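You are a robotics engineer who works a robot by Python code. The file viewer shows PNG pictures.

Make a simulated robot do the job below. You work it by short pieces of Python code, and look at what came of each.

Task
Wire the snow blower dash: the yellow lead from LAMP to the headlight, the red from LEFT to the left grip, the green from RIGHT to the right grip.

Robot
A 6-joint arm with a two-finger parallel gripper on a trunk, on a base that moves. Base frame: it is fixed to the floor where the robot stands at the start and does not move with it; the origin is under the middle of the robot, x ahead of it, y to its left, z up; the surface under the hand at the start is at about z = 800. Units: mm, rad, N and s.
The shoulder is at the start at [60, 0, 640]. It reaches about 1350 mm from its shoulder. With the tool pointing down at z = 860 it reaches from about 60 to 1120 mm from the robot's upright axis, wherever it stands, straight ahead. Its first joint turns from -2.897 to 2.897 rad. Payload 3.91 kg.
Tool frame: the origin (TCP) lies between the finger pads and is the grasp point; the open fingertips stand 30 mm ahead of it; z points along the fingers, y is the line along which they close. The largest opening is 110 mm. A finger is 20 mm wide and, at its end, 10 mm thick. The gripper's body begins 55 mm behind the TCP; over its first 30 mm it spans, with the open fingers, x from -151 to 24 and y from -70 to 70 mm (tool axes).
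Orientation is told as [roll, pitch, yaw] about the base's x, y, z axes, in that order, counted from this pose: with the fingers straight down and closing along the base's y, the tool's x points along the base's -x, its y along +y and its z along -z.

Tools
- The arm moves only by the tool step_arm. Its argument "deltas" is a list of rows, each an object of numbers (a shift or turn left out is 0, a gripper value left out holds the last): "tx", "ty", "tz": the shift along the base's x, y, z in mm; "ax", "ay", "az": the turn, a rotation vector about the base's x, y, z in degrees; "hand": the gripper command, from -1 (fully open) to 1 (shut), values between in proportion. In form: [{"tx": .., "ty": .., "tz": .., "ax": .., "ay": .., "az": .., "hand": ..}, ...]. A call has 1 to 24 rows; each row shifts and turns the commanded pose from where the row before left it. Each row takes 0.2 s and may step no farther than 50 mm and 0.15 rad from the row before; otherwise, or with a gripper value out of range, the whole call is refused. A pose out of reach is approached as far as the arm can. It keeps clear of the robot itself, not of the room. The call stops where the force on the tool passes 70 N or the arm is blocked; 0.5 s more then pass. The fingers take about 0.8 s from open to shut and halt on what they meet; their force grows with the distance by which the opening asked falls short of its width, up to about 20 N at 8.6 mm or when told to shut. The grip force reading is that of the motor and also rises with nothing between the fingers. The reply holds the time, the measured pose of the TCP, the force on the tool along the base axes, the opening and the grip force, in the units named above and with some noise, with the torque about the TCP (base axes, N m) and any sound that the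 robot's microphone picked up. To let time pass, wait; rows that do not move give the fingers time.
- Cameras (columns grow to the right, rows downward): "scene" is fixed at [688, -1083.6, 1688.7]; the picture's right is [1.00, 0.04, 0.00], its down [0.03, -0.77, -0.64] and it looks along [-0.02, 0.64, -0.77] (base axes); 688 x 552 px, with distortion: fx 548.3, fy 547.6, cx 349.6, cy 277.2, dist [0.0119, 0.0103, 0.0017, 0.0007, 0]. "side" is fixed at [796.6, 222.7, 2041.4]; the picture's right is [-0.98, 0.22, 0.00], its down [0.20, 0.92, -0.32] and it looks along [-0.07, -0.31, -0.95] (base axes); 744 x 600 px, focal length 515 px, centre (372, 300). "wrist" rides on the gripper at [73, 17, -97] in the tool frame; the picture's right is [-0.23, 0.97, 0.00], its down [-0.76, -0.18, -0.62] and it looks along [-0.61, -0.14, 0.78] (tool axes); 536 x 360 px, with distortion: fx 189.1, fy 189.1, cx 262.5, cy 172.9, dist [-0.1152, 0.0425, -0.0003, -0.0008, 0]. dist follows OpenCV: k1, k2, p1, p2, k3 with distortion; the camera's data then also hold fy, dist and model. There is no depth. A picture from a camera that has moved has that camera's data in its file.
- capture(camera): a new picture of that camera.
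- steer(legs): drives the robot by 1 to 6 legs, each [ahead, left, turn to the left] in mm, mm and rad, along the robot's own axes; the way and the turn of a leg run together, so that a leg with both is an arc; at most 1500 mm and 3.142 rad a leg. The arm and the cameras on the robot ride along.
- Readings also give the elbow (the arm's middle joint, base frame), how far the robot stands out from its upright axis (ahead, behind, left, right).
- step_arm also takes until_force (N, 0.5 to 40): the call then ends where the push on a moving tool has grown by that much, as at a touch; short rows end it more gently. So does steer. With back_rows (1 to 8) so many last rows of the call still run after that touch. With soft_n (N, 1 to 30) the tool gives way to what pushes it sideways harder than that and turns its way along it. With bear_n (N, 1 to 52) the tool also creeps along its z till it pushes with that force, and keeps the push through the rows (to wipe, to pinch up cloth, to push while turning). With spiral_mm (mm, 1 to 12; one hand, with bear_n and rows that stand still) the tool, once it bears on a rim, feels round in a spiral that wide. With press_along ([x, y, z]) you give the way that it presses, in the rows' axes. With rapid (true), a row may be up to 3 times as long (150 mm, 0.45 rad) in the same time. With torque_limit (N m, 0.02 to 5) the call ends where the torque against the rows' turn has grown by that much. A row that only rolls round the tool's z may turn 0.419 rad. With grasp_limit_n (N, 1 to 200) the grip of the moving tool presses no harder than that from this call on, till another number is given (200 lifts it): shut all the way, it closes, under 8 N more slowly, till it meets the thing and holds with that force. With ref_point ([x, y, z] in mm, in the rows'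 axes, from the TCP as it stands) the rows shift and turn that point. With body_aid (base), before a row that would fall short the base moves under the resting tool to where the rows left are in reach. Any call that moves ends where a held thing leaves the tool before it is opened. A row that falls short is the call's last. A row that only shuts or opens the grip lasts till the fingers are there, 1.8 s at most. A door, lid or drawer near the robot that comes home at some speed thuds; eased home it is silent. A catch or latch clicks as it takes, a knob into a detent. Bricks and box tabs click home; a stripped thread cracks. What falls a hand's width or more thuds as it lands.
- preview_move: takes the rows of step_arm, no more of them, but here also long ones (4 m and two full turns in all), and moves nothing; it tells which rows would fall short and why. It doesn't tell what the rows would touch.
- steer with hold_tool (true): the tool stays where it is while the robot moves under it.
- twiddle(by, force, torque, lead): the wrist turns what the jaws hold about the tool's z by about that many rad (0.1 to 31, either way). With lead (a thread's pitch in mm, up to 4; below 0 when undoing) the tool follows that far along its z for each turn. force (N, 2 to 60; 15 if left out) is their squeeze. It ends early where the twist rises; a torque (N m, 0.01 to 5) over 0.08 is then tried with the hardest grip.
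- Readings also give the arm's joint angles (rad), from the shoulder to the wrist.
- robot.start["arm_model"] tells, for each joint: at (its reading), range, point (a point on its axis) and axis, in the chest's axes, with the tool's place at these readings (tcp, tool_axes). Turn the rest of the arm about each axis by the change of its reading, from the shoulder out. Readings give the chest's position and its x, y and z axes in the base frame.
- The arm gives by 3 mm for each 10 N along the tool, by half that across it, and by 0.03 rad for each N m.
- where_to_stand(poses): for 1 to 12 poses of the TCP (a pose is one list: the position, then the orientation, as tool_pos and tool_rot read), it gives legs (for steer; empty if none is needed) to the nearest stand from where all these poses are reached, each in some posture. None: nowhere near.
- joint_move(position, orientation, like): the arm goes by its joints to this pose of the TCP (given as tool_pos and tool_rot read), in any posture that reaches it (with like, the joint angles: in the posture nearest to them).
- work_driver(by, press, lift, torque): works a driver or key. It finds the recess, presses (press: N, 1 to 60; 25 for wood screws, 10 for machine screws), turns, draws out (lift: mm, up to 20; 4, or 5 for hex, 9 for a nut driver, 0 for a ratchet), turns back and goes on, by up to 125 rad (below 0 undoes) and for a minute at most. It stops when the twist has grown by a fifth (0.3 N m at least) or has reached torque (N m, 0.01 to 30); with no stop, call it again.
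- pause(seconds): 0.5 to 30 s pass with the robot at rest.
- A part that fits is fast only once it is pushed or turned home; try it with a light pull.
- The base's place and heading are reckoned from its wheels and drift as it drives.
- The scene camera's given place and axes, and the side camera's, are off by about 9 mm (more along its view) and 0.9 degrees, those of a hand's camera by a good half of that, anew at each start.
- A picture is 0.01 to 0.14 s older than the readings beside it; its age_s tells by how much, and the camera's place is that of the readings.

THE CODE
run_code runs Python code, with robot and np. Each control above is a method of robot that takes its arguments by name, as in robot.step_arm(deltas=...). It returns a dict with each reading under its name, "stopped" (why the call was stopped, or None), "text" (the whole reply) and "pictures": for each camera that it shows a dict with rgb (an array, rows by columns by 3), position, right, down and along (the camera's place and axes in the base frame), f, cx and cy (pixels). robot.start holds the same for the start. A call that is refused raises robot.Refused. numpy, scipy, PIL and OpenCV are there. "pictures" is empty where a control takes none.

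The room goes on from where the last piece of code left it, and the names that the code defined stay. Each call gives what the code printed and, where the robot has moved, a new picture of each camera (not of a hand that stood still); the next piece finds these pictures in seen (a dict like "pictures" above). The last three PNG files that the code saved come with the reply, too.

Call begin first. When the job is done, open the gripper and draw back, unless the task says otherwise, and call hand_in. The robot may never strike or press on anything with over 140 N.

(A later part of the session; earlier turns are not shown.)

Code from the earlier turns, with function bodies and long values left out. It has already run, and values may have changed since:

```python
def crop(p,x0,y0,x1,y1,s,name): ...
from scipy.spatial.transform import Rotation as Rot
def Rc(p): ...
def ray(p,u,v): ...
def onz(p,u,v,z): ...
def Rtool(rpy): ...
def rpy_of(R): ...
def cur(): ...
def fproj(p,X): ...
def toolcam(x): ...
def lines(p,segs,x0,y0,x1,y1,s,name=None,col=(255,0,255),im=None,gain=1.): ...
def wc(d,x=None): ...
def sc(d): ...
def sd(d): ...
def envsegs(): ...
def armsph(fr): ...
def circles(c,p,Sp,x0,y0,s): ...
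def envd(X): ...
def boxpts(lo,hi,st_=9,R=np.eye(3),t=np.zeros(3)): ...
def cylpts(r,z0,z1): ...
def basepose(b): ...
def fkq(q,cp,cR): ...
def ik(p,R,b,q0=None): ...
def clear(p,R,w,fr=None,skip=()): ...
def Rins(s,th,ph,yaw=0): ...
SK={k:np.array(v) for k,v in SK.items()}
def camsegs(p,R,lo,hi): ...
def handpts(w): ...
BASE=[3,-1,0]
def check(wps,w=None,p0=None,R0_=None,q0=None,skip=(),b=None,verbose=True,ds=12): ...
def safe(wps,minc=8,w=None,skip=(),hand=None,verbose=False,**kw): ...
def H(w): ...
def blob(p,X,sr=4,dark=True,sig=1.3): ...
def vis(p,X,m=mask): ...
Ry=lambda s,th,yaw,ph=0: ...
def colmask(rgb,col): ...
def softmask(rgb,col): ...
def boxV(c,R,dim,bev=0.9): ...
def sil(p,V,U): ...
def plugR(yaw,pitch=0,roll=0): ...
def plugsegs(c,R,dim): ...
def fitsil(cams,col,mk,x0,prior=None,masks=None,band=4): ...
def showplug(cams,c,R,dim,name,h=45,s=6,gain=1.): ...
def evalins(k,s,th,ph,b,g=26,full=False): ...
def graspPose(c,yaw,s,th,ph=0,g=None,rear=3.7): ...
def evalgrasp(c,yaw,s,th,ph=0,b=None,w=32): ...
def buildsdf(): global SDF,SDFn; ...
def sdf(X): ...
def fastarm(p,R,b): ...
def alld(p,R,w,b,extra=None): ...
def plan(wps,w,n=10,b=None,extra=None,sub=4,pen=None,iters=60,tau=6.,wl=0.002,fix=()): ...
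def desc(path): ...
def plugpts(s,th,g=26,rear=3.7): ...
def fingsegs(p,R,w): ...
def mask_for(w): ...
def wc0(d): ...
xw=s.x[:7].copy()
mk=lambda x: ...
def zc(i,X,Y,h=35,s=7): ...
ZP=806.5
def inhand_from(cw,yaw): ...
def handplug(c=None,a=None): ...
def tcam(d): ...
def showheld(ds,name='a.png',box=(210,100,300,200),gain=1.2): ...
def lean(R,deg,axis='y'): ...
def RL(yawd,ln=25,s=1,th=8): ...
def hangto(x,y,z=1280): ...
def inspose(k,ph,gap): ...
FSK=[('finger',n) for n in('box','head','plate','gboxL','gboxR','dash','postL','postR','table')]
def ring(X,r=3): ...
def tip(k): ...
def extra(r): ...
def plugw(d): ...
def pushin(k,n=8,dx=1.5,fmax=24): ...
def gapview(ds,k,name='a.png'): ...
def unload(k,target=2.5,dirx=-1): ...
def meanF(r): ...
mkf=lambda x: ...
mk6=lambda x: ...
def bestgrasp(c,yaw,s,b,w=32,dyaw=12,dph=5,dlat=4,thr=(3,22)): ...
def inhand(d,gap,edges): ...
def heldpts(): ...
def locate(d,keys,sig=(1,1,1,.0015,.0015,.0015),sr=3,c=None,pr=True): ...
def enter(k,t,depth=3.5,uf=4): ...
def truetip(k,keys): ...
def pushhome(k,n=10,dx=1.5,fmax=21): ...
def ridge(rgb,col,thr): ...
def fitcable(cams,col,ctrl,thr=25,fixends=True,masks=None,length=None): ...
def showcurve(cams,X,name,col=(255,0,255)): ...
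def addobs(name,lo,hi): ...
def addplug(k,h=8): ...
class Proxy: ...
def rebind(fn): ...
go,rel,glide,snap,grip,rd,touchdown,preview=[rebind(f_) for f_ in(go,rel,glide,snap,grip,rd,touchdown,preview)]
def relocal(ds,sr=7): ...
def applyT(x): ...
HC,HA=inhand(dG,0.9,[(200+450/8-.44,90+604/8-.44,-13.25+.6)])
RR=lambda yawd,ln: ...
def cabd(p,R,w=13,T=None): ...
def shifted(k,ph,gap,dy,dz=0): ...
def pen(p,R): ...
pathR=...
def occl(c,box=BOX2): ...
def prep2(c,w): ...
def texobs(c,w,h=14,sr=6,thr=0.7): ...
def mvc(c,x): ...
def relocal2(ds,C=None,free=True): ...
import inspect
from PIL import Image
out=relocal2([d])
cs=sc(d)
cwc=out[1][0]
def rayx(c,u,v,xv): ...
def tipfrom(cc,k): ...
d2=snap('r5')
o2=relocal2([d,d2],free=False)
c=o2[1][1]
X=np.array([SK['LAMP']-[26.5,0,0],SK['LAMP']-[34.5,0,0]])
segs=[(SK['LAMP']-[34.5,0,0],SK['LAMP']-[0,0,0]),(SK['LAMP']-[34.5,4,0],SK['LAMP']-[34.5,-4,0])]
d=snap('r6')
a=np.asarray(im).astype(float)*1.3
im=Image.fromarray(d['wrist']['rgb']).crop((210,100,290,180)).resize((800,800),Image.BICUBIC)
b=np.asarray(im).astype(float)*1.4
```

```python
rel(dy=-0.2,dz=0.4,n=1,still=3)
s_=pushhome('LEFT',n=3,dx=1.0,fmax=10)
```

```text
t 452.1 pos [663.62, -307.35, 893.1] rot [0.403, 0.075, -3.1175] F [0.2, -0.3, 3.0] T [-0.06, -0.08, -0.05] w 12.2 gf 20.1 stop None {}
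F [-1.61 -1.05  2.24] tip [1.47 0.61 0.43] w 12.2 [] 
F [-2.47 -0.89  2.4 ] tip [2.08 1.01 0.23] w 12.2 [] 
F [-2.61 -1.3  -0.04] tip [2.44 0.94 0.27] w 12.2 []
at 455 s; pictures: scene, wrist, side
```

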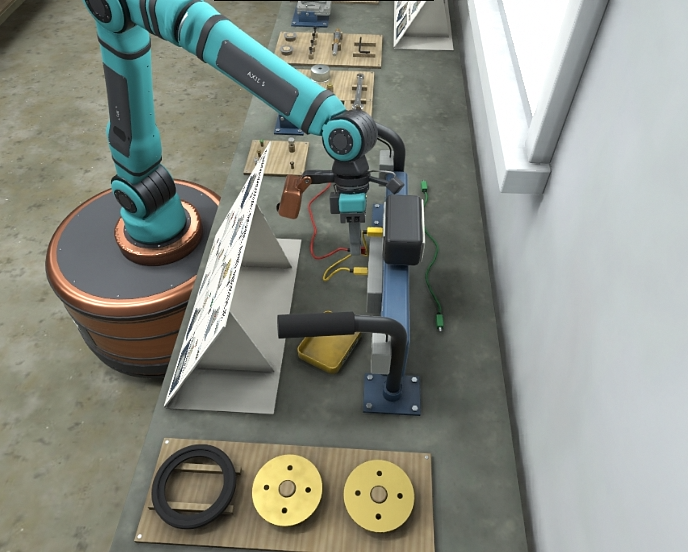

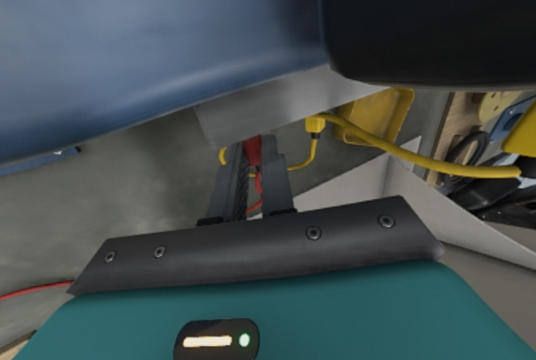

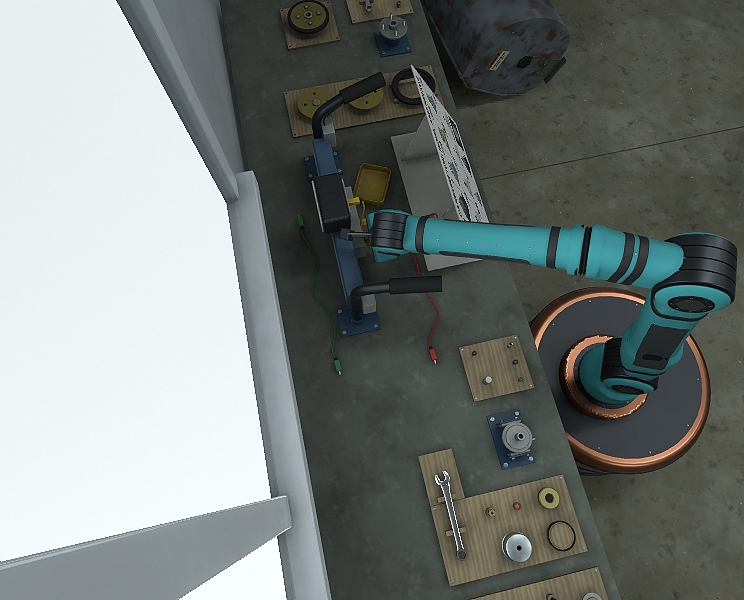

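```python
s_=pushhome('LEFT',n=10,dx=1.5,fmax=20)
d=snap('r7')
def twoz(d,sb=(335,222,385,272),wb=(210,100,290,180),name='a.png'):
    a=np.asarray(Image.fromarray(d['scene']['rgb']).crop(sb).resize((700,700),Image.BICUBIC)).astype(float)*1.3
    b=np.asarray(Image.fromarray(d['wrist']['rgb']).crop(wb).resize((700,700),Image.BICUBIC)).astype(float)*1.4
    Image.fromarray(np.clip(np.hstack([a,b]),0,255).astype(np.uint8)).save(name)
twoz(d)
```

```text
F [-5.18 -1.43  2.35] tip [3.51 0.57 0.37] w 12.2 [] 
F [-5.95 -0.79  0.21] tip [ 4.98 -1.    0.13] w 12.2 [] 
F [-8.83 -0.72  0.48] tip [ 5.57  1.06 -0.23] w 12.2 [] 
F [-10.94  -1.17  -0.08] tip [6.17 1.45 0.47] w 12.2 [] 
F [-9.2  -1.01  0.11] tip [ 8.66 -0.37  0.67] w 12.2 [] 
F [-10.13  -0.8   -0.22] tip [ 9.76  0.22 -0.23] w 12.2 ['heard: snap'] 
F [-14.22   0.12   0.05] tip [ 9.7   0.07 -0.27] w 12.2 [] 
F [-21.79   1.29   1.92] tip [ 9.84  0.11 -0.33] w 12.2 []
at 465 s; pictures: scene, wrist, side, a.png
```

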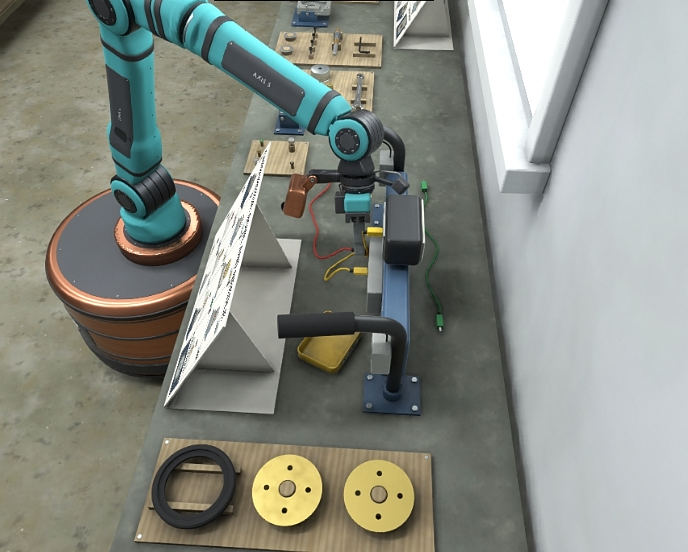

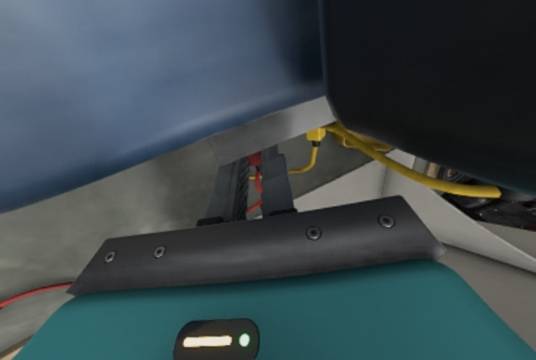

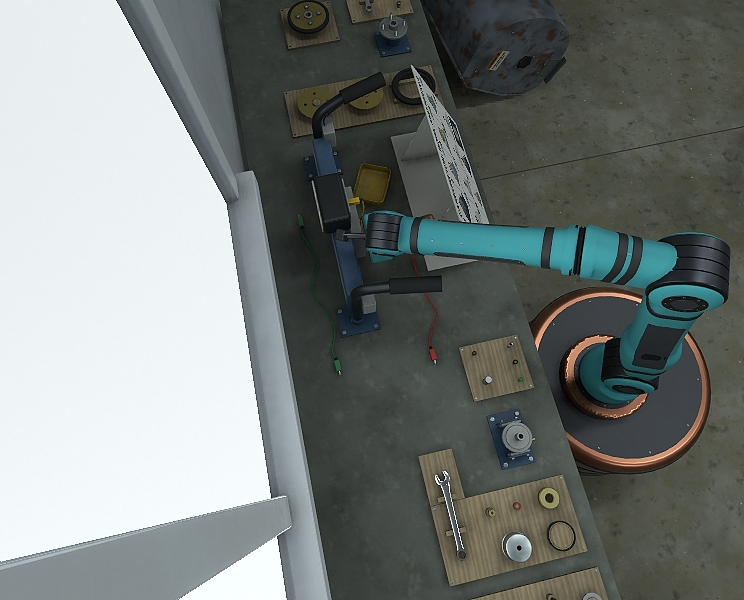

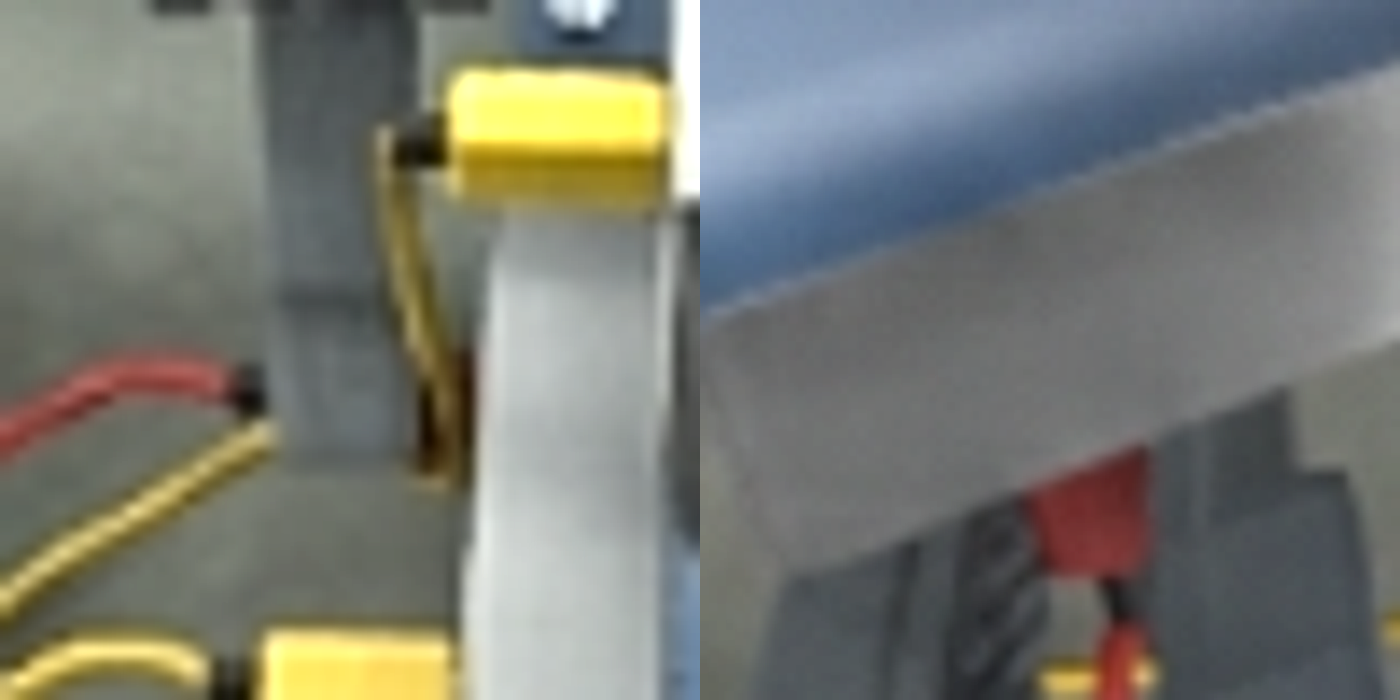

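```python
unload('LEFT',3)
rel(dx=1.2,n=2,still=3); print(tip('LEFT'))
```

```text
>> ['mean force: [-12.04, -0.58, -0.29]']
dx -3 tip [ 9.84  0.23 -0.35]
  >> ['mean force: [0.24, -1.35, -0.49]']
dx -2.73 tip [ 9.69  0.23 -0.27]
  >> ['mean force: [1.2, -0.54, -1.68]']
dx -0.5 tip [ 9.69  0.13 -0.27]
  >> ['mean force: [4.23, -0.87, -1.5]']
dx -0.5 tip [ 9.75  0.24 -0.21]
t 471.1 pos [672.32, -307.82, 892.6] rot [0.4, 0.073, -3.1155] F [1.2, 0.2, -1.9] T [0.01, 0.0, -0.03] w 12.2 gf 19.8 stop None {}
[ 9.69  0.28 -0.2 ]
at 471 s; pictures: scene, wrist, side
```

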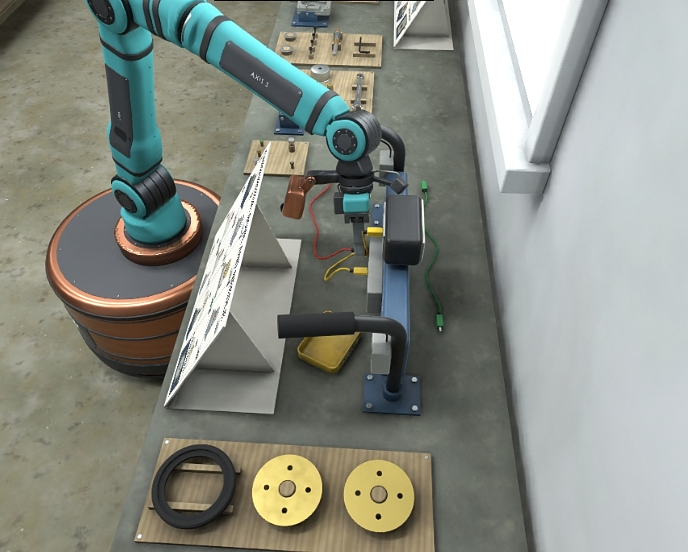

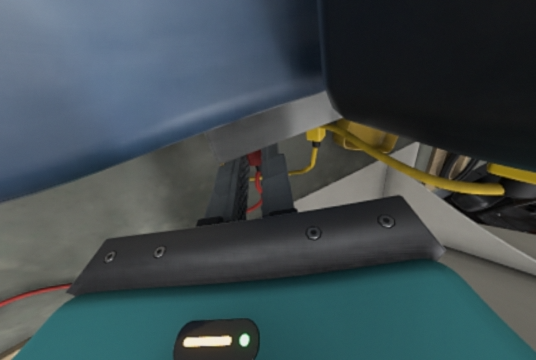

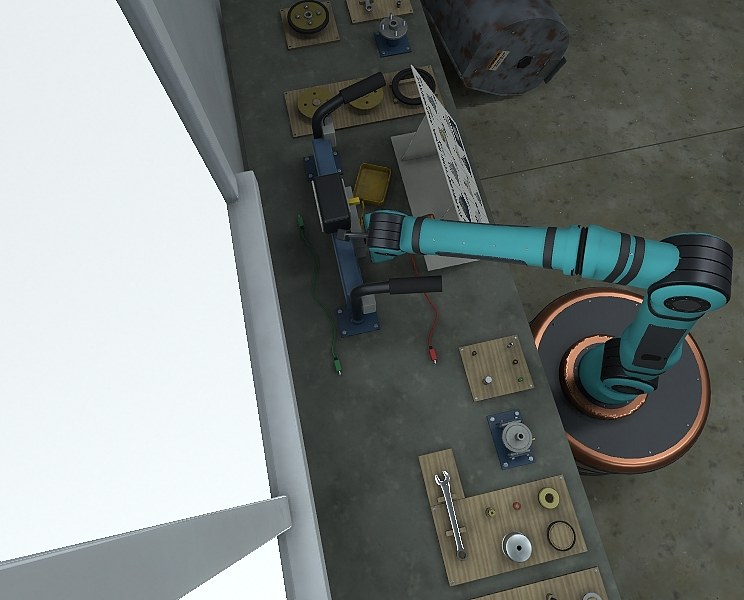

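```python
grip(22)
p,R=cur()
w1=(p-R[:,2]*23+[-5,0,0],R)
print(check([w1],w=22,skip=FSK))
glide(*w1)
d=snap('r8'); twoz(d,wb=(190,80,330,220))
```

```text
t 472.5 pos [673.3, -309.93, 893.4] rot [0.401, 0.071, -3.1175] F [0.8, -0.4, -0.1] T [-0.01, 0.01, 0.02] w 21.9 gf 0.0 stop None {}
leg 0 [ 667. -301.  915.] (17.2, 'cam', 'head', np.float64(0.5)) q [ 0.51  0.2   0.    1.66 -0.36  1.05  2.79]
(17.2, 'cam', 'head', np.float64(0.5))
t 474.3 pos [668.09, -299.09, 915.0] rot [0.401, 0.071, -3.1195] F [0.3, 0.8, 0.6] T [-0.02, 0.0, 0.0] w 21.9 gf 0.1 stop None {}
at 475 s; pictures: scene, wrist, side, a.png
```

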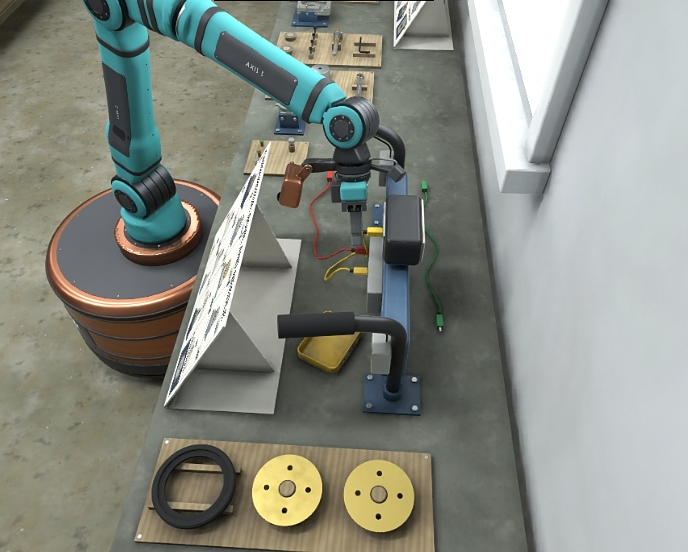

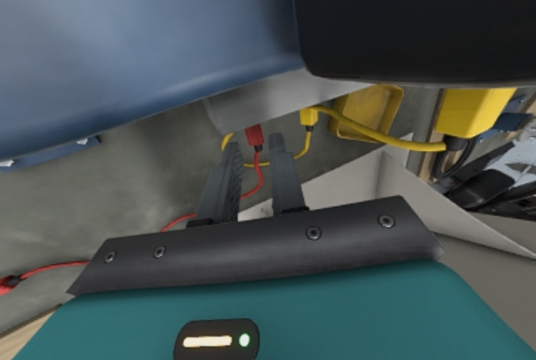

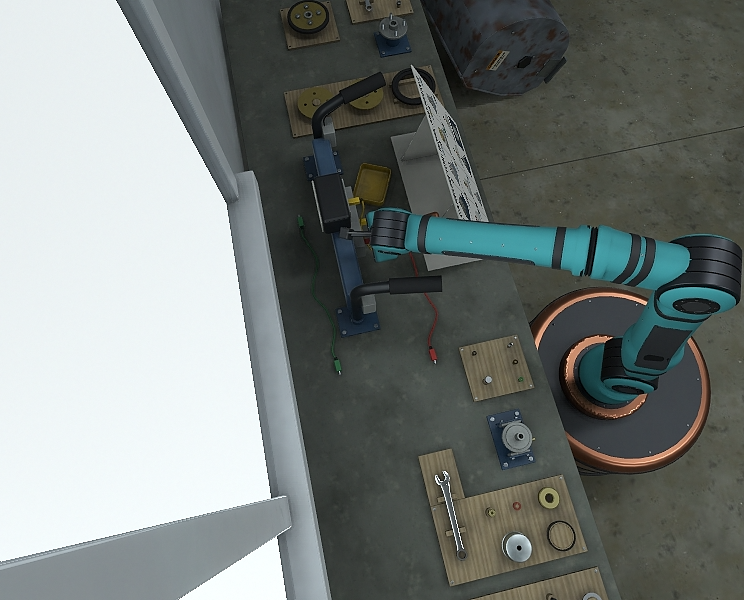

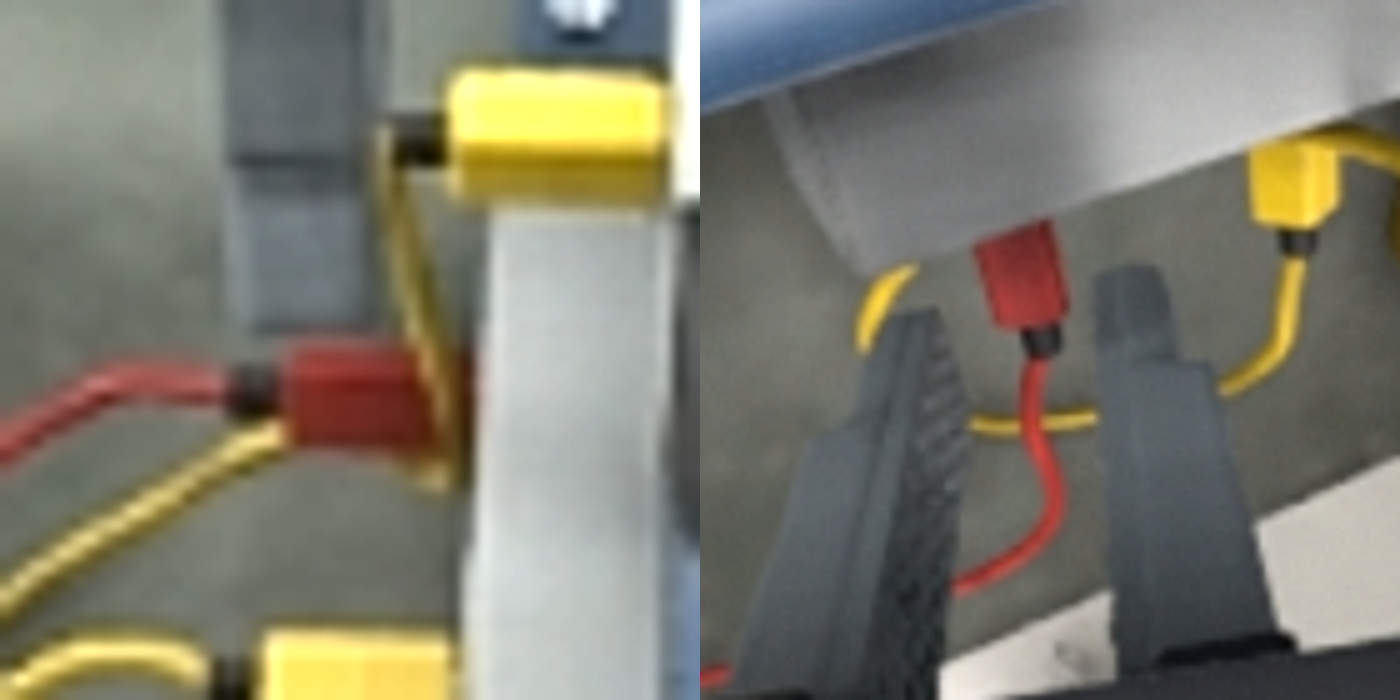

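```python
addplug('LEFT')
a=shifted('LEFT',-15,4,25,22); b=shifted('LEFT',-6,2,58,22)
wps=[a,b]+[pathR[i] for i in (6,5,4,3,2,1,0)]
print(check(wps,w=22,skip=FSK))
```

```text
leg 0 [ 659. -286.  916.] (12.2, 'finger', 'plugLEFT', np.float64(0.67)) q [ 0.53  0.19  0.    1.65 -0.21  1.11  2.7 ]
leg 1 [ 661. -257.  917.] (13.0, 'copper', 'poster', np.float64(0.33)) q [ 0.53  0.19  0.    1.64 -0.06  1.19  2.65]
leg 2 [ 672. -244.  920.] (17.9, 'copper', 'poster', np.float64(0.17)) q [ 0.48  0.24  0.    1.57 -0.14  1.34  2.44]
leg 3 [ 672. -247.  956.] (22.0, 'copper', 'poster', np.float64(0.25)) q [ 0.48  0.24  0.    1.5  -0.17  1.44  2.2 ]
leg 4 [ 669. -246.  992.] (25.0, 'body', 'head', np.float64(0.25)) q [ 0.48  0.24  0.    1.43 -0.16  1.53  1.99]
leg 5 [ 655. -244. 1023.] (34.1, 'copper', 'poster', np.float64(0.33)) q [ 0.49  0.23  0.    1.4  -0.13  1.59  1.83]
leg 6 [ 638. -241. 1050.] (46.5, 'copper', 'poster', np.float64(0.33)) q [ 0.52  0.19  0.    1.39 -0.07  1.61  1.66]
leg 7 [ 620. -238. 1077.] (58.2, 'copper', 'poster', np.float64(0.33)) q [ 0.55  0.16  0.    1.38 -0.01  1.63  1.48]
leg 8 [ 600. -235. 1105.] (70.9, 'copper', 'poster', np.float64(0.25)) q [0.58 0.13 0.   1.37 0.07 1.67 1.28]
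(12.2, 'finger', 'plugLEFT', np.float64(0.67))
at 475 s; pictures: none, as the robot has not moved
```

```python
glide(*a); glide(*b)
r=safe(wps[2:],step=12,astep=0.06,skip=FSK)
d=snap('r9')
cs=sc(d); cd=sd(d)
crop(cs,295,155,395,275,8,'a.png'); crop(cd,380,280,470,380,9,'b.png')
```

```text
t 476.4 pos [657.7, -286.3, 914.4] rot [0.262, 0.085, -3.1235] F [-0.2, 0.3, -0.6] T [0.03, 0.02, 0.01] w 21.9 gf 0.1 stop None {}
t 478.6 pos [660.15, -257.12, 917.3] rot [0.111, 0.076, -3.1375] F [-0.1, 0.9, -0.8] T [0.01, 0.03, 0.01] w 21.9 gf 0.0 stop None {}
min clearance (17.4, 'copper', 'poster', np.float64(0.17))
t 488.7 pos [600.83, -235.12, 1103.9] rot [0.0, 0.077, -1.8345] F [-0.2, -0.1, 0.4] T [0.0, -0.01, 0.02] w 21.9 gf 0.0 stop None {}
at 489 s; pictures: scene, wrist, side, a.png, b.png
```

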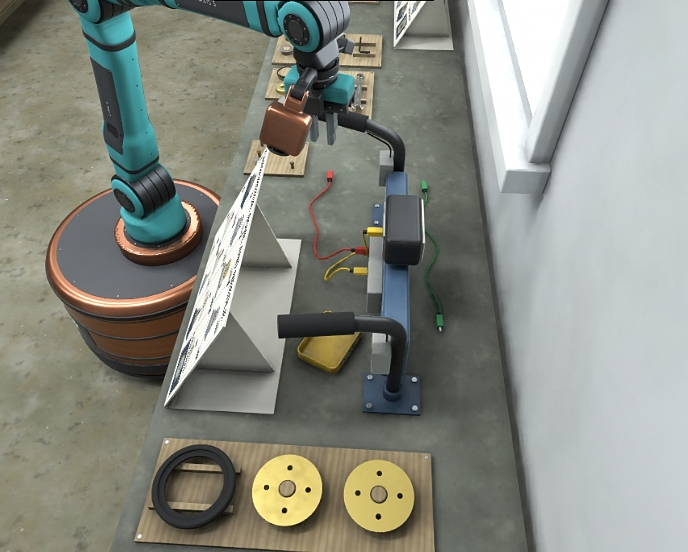

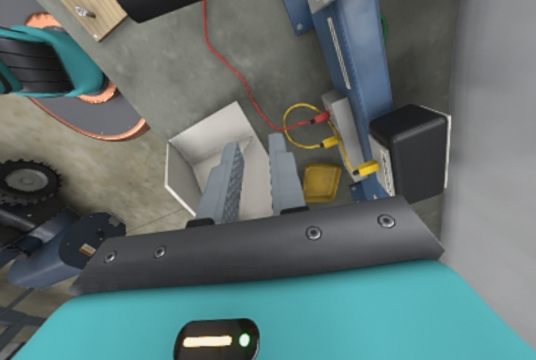

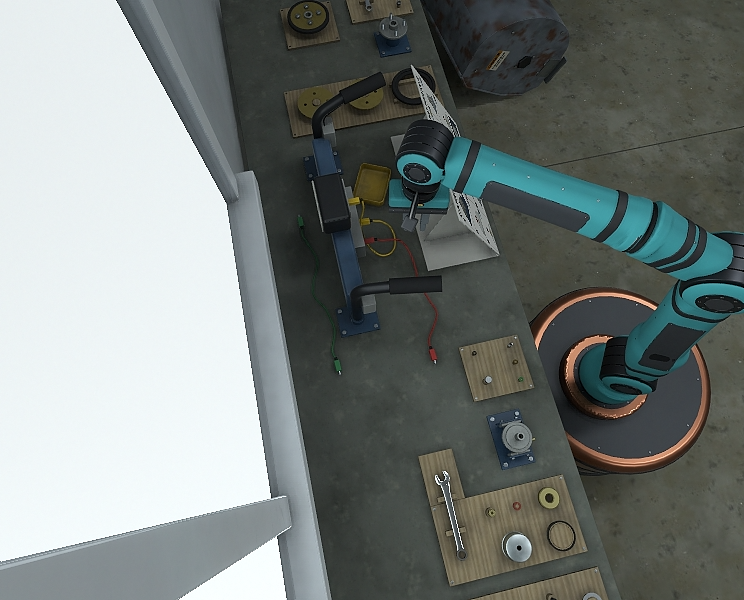

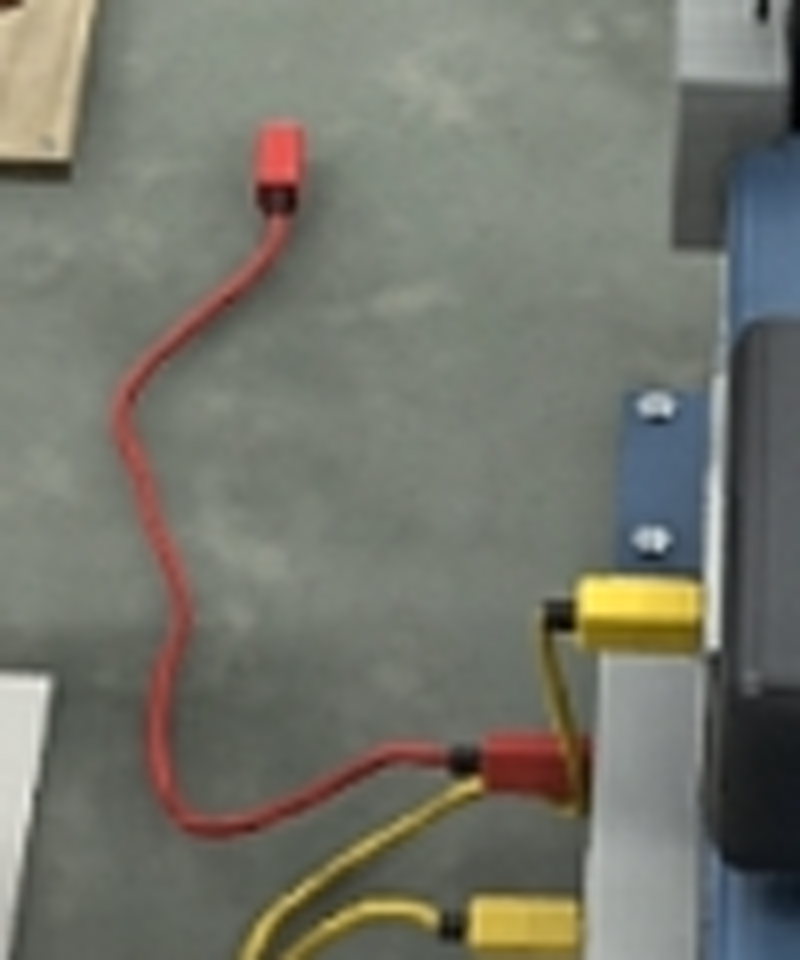

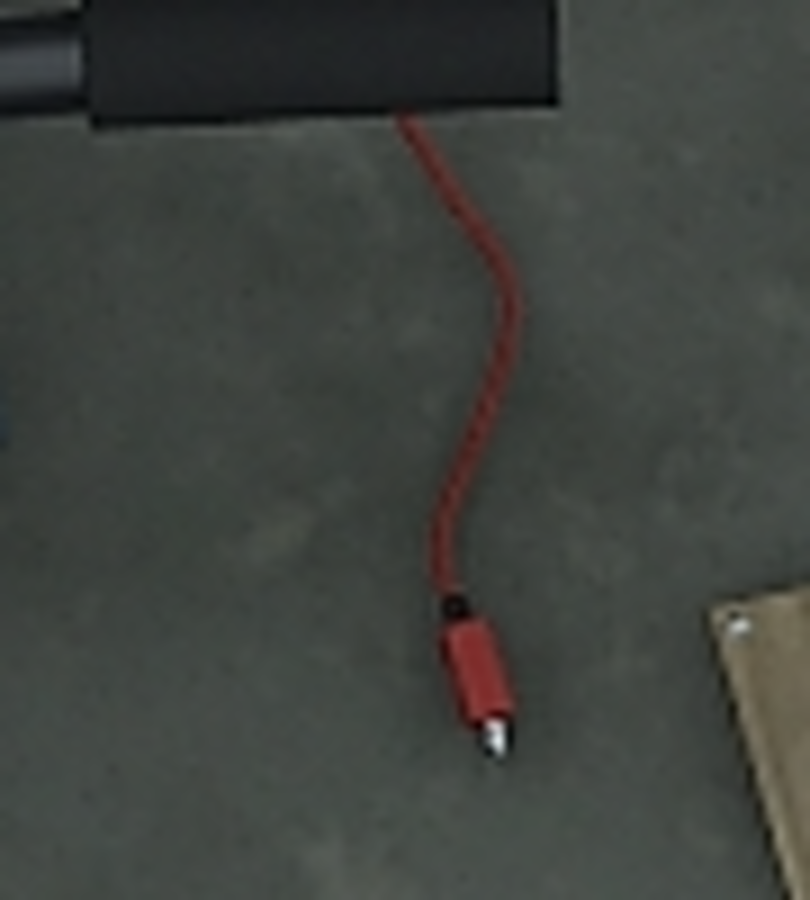

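```python
t1=onz(cd,380+455/9-.5,280+608/9-.5,ZP); t2=onz(cd,380+497/9-.5,280+748/9-.5,ZP); cc=onz(cd,380+478/9-.5,280+668/9-.5,ZP+3)
print(t1,t2,cc,np.degrees(np.arctan2(*(t2-t1)[1::-1])))
print(onz(cs,295+280/8-.5,155+160/8-.5,ZP+3))
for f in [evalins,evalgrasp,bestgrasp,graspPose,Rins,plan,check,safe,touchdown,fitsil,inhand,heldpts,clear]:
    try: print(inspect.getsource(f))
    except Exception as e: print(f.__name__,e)
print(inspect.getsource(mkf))
```

```text
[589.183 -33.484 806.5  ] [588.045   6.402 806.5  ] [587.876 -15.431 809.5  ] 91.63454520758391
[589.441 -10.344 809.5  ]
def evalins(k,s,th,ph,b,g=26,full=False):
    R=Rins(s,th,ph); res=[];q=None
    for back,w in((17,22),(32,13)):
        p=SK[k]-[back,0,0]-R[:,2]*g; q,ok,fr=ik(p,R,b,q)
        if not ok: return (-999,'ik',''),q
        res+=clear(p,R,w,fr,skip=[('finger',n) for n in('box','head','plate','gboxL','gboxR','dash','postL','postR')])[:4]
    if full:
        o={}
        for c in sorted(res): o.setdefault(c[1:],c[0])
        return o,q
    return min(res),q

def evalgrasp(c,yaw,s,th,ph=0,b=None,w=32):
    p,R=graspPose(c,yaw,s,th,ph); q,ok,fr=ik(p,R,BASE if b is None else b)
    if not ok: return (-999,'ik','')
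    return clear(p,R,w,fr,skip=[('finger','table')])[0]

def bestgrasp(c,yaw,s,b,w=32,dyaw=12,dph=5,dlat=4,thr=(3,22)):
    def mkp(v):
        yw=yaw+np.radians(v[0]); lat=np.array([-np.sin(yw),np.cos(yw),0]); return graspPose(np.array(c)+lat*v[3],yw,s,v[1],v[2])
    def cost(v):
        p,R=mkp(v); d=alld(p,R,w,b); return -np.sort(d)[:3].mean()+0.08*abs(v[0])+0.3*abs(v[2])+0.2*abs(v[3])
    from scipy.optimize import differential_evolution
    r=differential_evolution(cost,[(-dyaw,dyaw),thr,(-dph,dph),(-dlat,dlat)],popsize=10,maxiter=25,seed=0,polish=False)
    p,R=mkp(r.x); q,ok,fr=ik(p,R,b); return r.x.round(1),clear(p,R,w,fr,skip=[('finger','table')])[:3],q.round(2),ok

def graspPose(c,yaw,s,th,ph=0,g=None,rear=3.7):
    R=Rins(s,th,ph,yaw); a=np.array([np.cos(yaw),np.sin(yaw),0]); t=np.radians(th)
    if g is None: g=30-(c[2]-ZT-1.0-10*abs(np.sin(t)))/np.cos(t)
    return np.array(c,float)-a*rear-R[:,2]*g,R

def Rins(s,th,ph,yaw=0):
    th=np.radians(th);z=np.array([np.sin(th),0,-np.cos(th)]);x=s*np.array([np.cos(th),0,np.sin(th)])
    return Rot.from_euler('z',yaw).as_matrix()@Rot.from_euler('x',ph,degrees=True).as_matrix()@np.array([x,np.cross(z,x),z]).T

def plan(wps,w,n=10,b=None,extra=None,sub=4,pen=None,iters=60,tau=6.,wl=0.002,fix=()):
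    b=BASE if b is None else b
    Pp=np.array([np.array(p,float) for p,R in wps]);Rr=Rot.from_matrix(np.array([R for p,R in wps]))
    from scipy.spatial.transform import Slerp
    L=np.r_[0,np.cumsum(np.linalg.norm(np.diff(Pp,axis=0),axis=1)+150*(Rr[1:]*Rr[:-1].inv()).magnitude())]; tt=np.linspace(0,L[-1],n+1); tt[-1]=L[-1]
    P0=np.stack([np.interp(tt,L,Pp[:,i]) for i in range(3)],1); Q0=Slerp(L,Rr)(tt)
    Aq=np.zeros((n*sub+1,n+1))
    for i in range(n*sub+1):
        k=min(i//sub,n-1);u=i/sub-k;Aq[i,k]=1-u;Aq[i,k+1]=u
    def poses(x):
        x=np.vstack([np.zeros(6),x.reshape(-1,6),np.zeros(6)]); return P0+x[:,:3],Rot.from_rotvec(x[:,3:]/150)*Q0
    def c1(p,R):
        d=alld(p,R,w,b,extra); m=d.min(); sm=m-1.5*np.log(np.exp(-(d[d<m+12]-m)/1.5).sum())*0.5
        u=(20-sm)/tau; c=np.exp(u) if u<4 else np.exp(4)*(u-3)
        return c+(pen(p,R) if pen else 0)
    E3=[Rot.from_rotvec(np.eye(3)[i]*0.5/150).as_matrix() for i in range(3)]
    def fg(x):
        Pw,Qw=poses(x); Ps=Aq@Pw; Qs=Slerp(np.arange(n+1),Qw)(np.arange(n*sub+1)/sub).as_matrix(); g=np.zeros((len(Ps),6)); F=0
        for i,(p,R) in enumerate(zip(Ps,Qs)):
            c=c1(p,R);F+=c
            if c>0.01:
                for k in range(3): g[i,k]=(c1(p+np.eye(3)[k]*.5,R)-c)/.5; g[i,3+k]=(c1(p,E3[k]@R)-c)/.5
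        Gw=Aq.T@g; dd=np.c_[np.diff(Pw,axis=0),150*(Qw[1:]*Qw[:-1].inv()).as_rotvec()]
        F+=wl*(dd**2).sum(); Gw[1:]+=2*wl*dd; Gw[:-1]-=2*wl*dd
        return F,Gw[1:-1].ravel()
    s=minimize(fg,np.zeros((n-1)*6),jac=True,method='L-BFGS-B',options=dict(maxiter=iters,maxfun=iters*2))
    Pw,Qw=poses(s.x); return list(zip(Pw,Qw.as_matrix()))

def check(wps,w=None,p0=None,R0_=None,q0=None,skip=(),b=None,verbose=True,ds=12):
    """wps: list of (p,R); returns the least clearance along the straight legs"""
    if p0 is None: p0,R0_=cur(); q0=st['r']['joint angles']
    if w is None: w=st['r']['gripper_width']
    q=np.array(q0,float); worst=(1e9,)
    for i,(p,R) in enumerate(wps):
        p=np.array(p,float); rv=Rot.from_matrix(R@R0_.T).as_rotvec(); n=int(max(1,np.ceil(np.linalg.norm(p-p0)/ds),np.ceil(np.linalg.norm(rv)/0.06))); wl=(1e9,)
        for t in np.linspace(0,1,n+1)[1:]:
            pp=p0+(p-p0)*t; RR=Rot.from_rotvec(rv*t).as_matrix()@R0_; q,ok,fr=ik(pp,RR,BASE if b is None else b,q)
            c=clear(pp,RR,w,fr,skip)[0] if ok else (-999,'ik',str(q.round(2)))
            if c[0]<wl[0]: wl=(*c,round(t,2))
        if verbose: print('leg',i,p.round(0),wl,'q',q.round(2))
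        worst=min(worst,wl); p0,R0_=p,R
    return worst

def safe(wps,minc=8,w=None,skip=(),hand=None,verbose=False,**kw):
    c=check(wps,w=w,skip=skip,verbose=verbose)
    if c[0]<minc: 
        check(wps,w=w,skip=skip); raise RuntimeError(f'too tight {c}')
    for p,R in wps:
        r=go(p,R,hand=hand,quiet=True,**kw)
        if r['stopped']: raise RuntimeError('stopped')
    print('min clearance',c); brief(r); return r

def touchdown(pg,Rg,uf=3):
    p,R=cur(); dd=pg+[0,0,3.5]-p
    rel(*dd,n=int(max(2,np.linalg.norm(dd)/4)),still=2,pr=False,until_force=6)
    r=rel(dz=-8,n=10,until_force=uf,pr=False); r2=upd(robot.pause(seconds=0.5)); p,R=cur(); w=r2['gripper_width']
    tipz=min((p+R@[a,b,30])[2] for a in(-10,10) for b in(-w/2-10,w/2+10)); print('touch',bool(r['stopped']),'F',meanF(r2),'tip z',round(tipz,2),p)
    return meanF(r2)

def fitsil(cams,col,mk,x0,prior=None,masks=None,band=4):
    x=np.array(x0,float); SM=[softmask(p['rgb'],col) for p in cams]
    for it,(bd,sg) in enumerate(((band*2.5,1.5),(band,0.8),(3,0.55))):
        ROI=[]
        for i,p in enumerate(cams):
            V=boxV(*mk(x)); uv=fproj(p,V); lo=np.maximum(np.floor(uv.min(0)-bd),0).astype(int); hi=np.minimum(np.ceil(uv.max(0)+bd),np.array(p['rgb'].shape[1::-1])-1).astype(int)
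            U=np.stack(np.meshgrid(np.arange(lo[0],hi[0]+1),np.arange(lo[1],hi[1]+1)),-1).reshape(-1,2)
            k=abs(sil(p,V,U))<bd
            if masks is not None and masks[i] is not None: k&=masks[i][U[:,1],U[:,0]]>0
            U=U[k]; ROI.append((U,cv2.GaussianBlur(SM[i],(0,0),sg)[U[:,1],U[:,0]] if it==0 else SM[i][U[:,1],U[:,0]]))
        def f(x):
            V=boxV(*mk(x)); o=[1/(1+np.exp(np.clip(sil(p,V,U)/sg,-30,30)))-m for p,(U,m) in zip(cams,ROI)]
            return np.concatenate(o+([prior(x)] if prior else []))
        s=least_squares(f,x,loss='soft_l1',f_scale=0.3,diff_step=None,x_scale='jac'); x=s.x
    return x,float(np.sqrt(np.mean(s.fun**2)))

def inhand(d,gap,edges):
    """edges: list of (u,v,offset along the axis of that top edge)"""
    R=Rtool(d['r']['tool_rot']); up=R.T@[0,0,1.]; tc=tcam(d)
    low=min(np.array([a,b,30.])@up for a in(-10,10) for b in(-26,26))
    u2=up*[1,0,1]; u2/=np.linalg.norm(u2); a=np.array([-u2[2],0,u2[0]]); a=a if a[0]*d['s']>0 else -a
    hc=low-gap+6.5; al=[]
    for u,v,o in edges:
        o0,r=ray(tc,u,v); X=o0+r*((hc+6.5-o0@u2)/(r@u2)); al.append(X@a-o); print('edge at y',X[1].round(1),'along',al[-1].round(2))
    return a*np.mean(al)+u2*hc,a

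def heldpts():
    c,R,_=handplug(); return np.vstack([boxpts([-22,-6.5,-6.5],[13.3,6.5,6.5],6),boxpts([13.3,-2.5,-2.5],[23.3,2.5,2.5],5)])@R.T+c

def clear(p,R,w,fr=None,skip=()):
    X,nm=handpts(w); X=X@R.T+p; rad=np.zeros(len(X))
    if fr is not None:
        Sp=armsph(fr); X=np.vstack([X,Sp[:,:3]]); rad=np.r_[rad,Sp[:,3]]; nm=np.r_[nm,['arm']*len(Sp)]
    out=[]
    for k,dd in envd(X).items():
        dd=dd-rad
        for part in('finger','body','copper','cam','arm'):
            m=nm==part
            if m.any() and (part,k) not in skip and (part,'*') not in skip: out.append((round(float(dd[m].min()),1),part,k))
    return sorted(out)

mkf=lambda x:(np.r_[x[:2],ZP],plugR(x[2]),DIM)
at 489 s; pictures: none, as the robot has not moved
```

```python
c2=np.array([588.3,-14,ZP]); yaw2=np.radians(91.6)
for s in (1,-1):
    for th in (-10,-5,0,5,10):
        g=evalgrasp(c2,yaw2,s,th)
        p,R=graspPose(c2,yaw2,s,th); q,ok,fr=ik(p,R,BASE)
        best=[]
        for ph in (-90,-80,-70,-60,-50,-40):
            e,qq=evalins('GL',s,th,ph,BASE); best.append((e,ph,qq.round(2)))
        best.sort(key=lambda t:-t[0][0])
        print(s,th,g,q.round(2),'|',best[0])
```

```text
1 -10 (32.9, 'body', 'board2') [ 0.17  0.    0.    2.03 -0.19  1.09  1.48] | ((47.9, 'copper', 'board2'), -90, array([ 0.05,  0.27,  0.  ,  1.9 , -1.49,  1.69, -2.54]))
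1 -5 (20.7, 'arm', 'gripL') [ 0.2   0.01  0.    2.02 -0.1   1.1   1.4 ] | ((46.6, 'body', 'gripL'), -80, array([ 0.06,  0.2 ,  0.  ,  1.9 , -1.4 ,  1.53, -2.62]))
1 0 (1.8, 'arm', 'gripL') [ 0.24  0.01  0.    2.01 -0.    1.12  1.32] | ((44.6, 'body', 'gripL'), -80, array([ 0.06,  0.17,  0.  ,  1.94, -1.44,  1.45, -2.61]))
1 5 (-16.1, 'arm', 'gripL') [0.27 0.02 0.   2.   0.09 1.15 1.25] | ((43.7, 'copper', 'board2'), -90, array([ 0.05,  0.18,  0.  ,  2.02, -1.64,  1.47, -2.51]))
1 10 (-30.7, 'arm', 'gripL') [0.31 0.03 0.   1.99 0.18 1.18 1.18] | ((43.7, 'copper', 'board2'), -90, array([ 0.06,  0.15,  0.  ,  2.06, -1.7 ,  1.4 , -2.5 ]))
-1 -10 (29.5, 'copper', 'board2') [ 0.17  0.    0.    2.03 -0.19  1.09 -1.66] | ((48.8, 'finger', 'bendL'), -90, array([ 0.05,  0.27,  0.  ,  1.9 , -1.49,  1.69,  0.6 ]))
-1 -5 (20.8, 'arm', 'gripL') [ 0.2   0.01  0.    2.02 -0.1   1.1  -1.74] | ((50.3, 'finger', 'bendL'), -90, array([ 0.05,  0.24,  0.  ,  1.94, -1.54,  1.62,  0.6 ]))
-1 0 (1.9, 'arm', 'gripL') [ 0.24  0.01  0.    2.01 -0.    1.12 -1.82] | ((51.8, 'finger', 'bendL'), -90, array([ 0.05,  0.21,  0.  ,  1.98, -1.59,  1.54,  0.62]))
-1 5 (-16.0, 'arm', 'gripL') [ 0.27  0.02  0.    2.    0.09  1.15 -1.89] | ((51.7, 'finger', 'bendL'), -90, array([ 0.05,  0.18,  0.  ,  2.02, -1.64,  1.47,  0.63]))
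-1 10 (-30.6, 'arm', 'gripL') [ 0.31  0.03  0.    1.99  0.18  1.18 -1.96] | ((51.5, 'finger', 'bendL'), -90, array([ 0.06,  0.15,  0.  ,  2.06, -1.7 ,  1.4 ,  0.65]))
at 489 s; pictures: none, as the robot has not moved
```

```python
import time
TH2=-9
pg,Rg=graspPose(c2,yaw2,-1,TH2)
p,R=cur()
Rmid=Rot.from_euler('z',np.pi/2).as_matrix()@R
print(rpy_of(R),rpy_of(Rmid),rpy_of(Rg))
pre=(pg+[0,0,18],Rg)
Rm=Rins(-1,0,0,np.radians(0))
print(rpy_of(Rm))
wps=[(p,R),(np.array([590,-170,1180.]),Rtool([0,0,-1.2])),(np.array([590,-40,1180.]),Rtool([0,0,0.0])),(np.array([600,60,1120.]),Rtool([0,0,1.2])),(np.array([600,50,950.]),Rg),pre]
print(check(wps[1:],w=32,skip=[('finger','table')]))
```

```text
[-0.002  0.075 -1.835] [-0.002  0.075 -0.265] [0.    0.157 1.599]
[0. 0. 0.]
leg 0 [ 590. -170. 1180.] (71.1, 'finger', 'poster', np.float64(0.09)) q [ 0.48  0.08  0.    1.28 -0.    1.78  0.74]
leg 1 [ 590.  -40. 1180.] (79.4, 'finger', 'gripL', np.float64(0.55)) q [ 0.28  0.    0.    1.38 -0.    1.77 -0.26]
leg 2 [ 600.   60. 1120.] (87.2, 'finger', 'gripL', np.float64(0.1)) q [ 0.1  -0.03  0.    1.53 -0.    1.65 -1.28]
leg 3 [600.  50. 950.] (63.3, 'cam', 'gripL', np.float64(1.0)) q [ 0.06 -0.04  0.    1.85 -0.16  1.33 -1.6 ]
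leg 4 [588. -14. 850.] (35.6, 'arm', 'gripL', np.float64(1.0)) q [ 0.18 -0.01  0.    2.   -0.17  1.13 -1.68]
(35.6, 'arm', 'gripL', np.float64(1.0))
at 489 s; pictures: none, as the robot has not moved
```

```python
grip(32)
r=safe(wps[1:],step=22,astep=0.1,skip=[('finger','table')])
d=snap('r10')
x,e=fitsil([wc(d)],'r',mkf,[c2[0],c2[1],yaw2],masks=[mask_for(32)]); print(x[:2],np.degrees(x[2]),e)
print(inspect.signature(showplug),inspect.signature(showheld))
crop(wc(d),190,70,330,210,6,'a.png')
```

```text
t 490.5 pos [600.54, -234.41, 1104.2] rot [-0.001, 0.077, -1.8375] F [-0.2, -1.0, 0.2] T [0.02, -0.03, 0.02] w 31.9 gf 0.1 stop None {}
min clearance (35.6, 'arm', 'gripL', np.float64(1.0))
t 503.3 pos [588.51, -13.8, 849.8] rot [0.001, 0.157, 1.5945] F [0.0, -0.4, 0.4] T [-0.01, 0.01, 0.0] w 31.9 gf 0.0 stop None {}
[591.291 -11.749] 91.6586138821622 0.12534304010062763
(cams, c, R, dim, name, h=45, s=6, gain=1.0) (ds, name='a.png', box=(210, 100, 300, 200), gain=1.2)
at 504 s; pictures: scene, wrist, side, a.png
```

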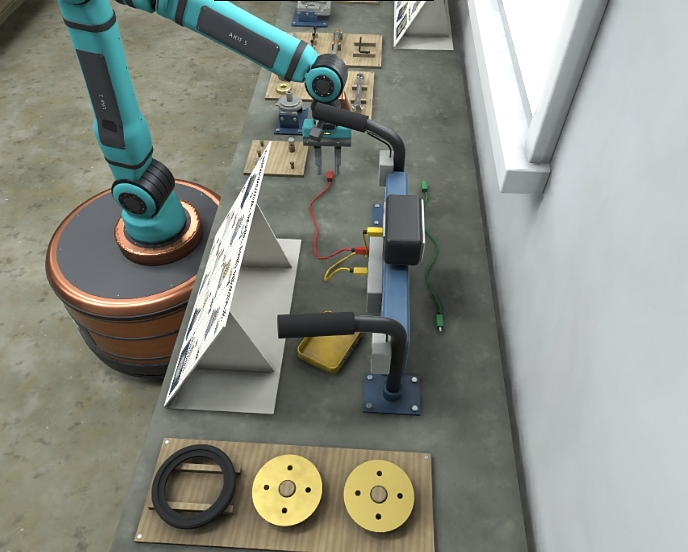

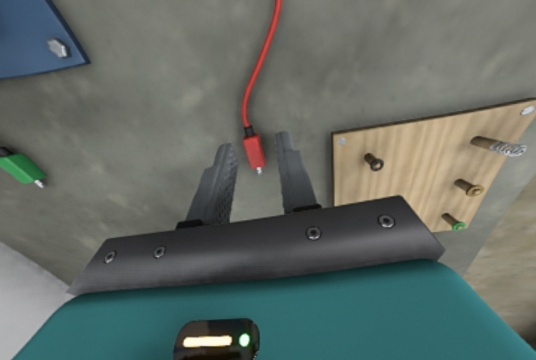

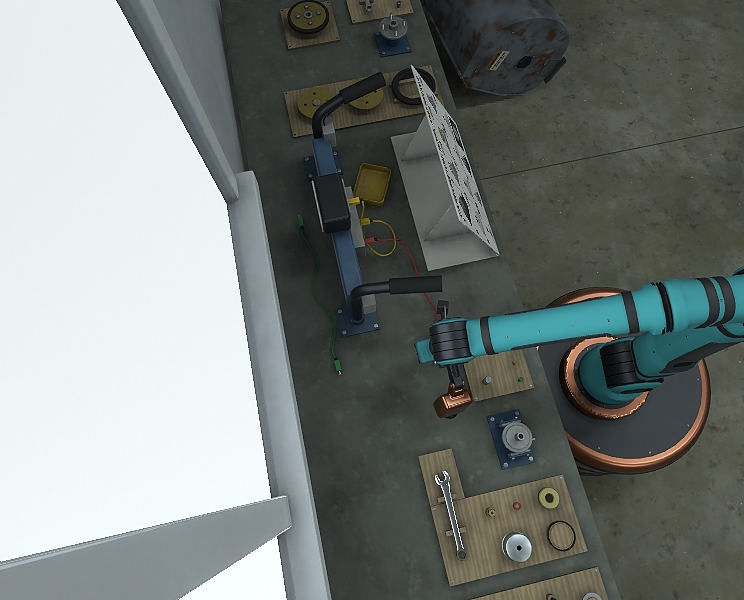

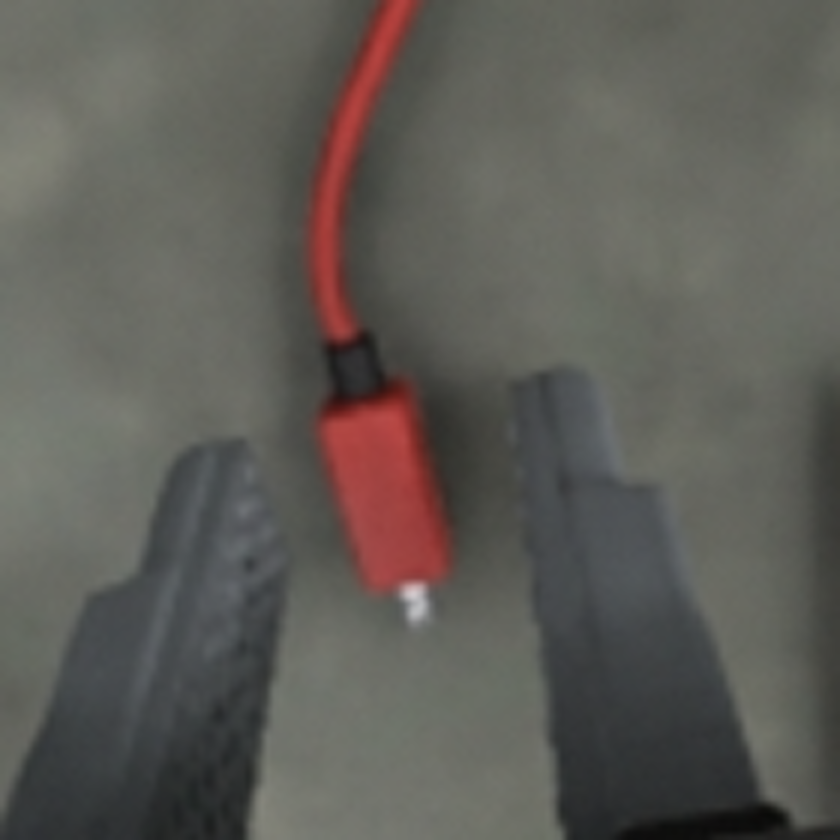

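```python
c2=np.r_[x[:2],ZP]; yaw2=x[2]
pg,Rg=graspPose(c2,yaw2,-1,TH2)
glide(pg+[0,0,14],Rg)
d=snap('r11')
x,e=fitsil([wc(d)],'r',mkf,[c2[0],c2[1],yaw2],masks=[mask_for(32)]); print(x[:2],np.degrees(x[2]),e)
c2=np.r_[(x[:2]+c2[:2])/2,ZP]
pg,Rg=graspPose(c2,yaw2,-1,TH2)
F=touchdown(pg,Rg)
rel(dz=0.3*max(F[2],0)+1,still=2)
dpre=snap('pre')
grip(0,n=7)
dG=snap('held'); dG['s']=-1
a=np.asarray(Image.fromarray(dpre['wrist']['rgb']).crop((220,105,290,185)).resize((700,800),Image.BICUBIC)).astype(float)*1.2
b=np.asarray(Image.fromarray(dG['wrist']['rgb']).crop((220,105,290,185)).resize((700,800),Image.BICUBIC)).astype(float)*1.2
Image.fromarray(np.clip(np.hstack([a,b]),0,255).astype(np.uint8)).save('a.png')
```

```text
t 504.8 pos [590.33, -11.32, 847.4] rot [0.001, 0.159, 1.5945] F [0.5, -0.3, -0.2] T [-0.04, 0.0, 0.02] w 31.9 gf 0.0 stop None {}
[590.651 -12.249] 91.1711400783236 0.12031242170751927
touch True F [0.21 0.74 0.78] tip z 799.61 [592.12 -12.23 830.8 ]
t 509.8 pos [590.92, -12.42, 831.0] rot [0.001, 0.157, 1.5945] F [0.6, 0.5, -0.1] T [0.03, 0.02, 0.02] w 31.9 gf 0.1 stop None {}
t 512.3 pos [592.23, -11.64, 832.4] rot [0.001, 0.157, 1.5945] F [0.4, -0.1, -0.3] T [0.0, -0.02, 0.02] w 12.1 gf 19.7 stop None {}
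at 513 s; pictures: scene, wrist, side, a.png
```

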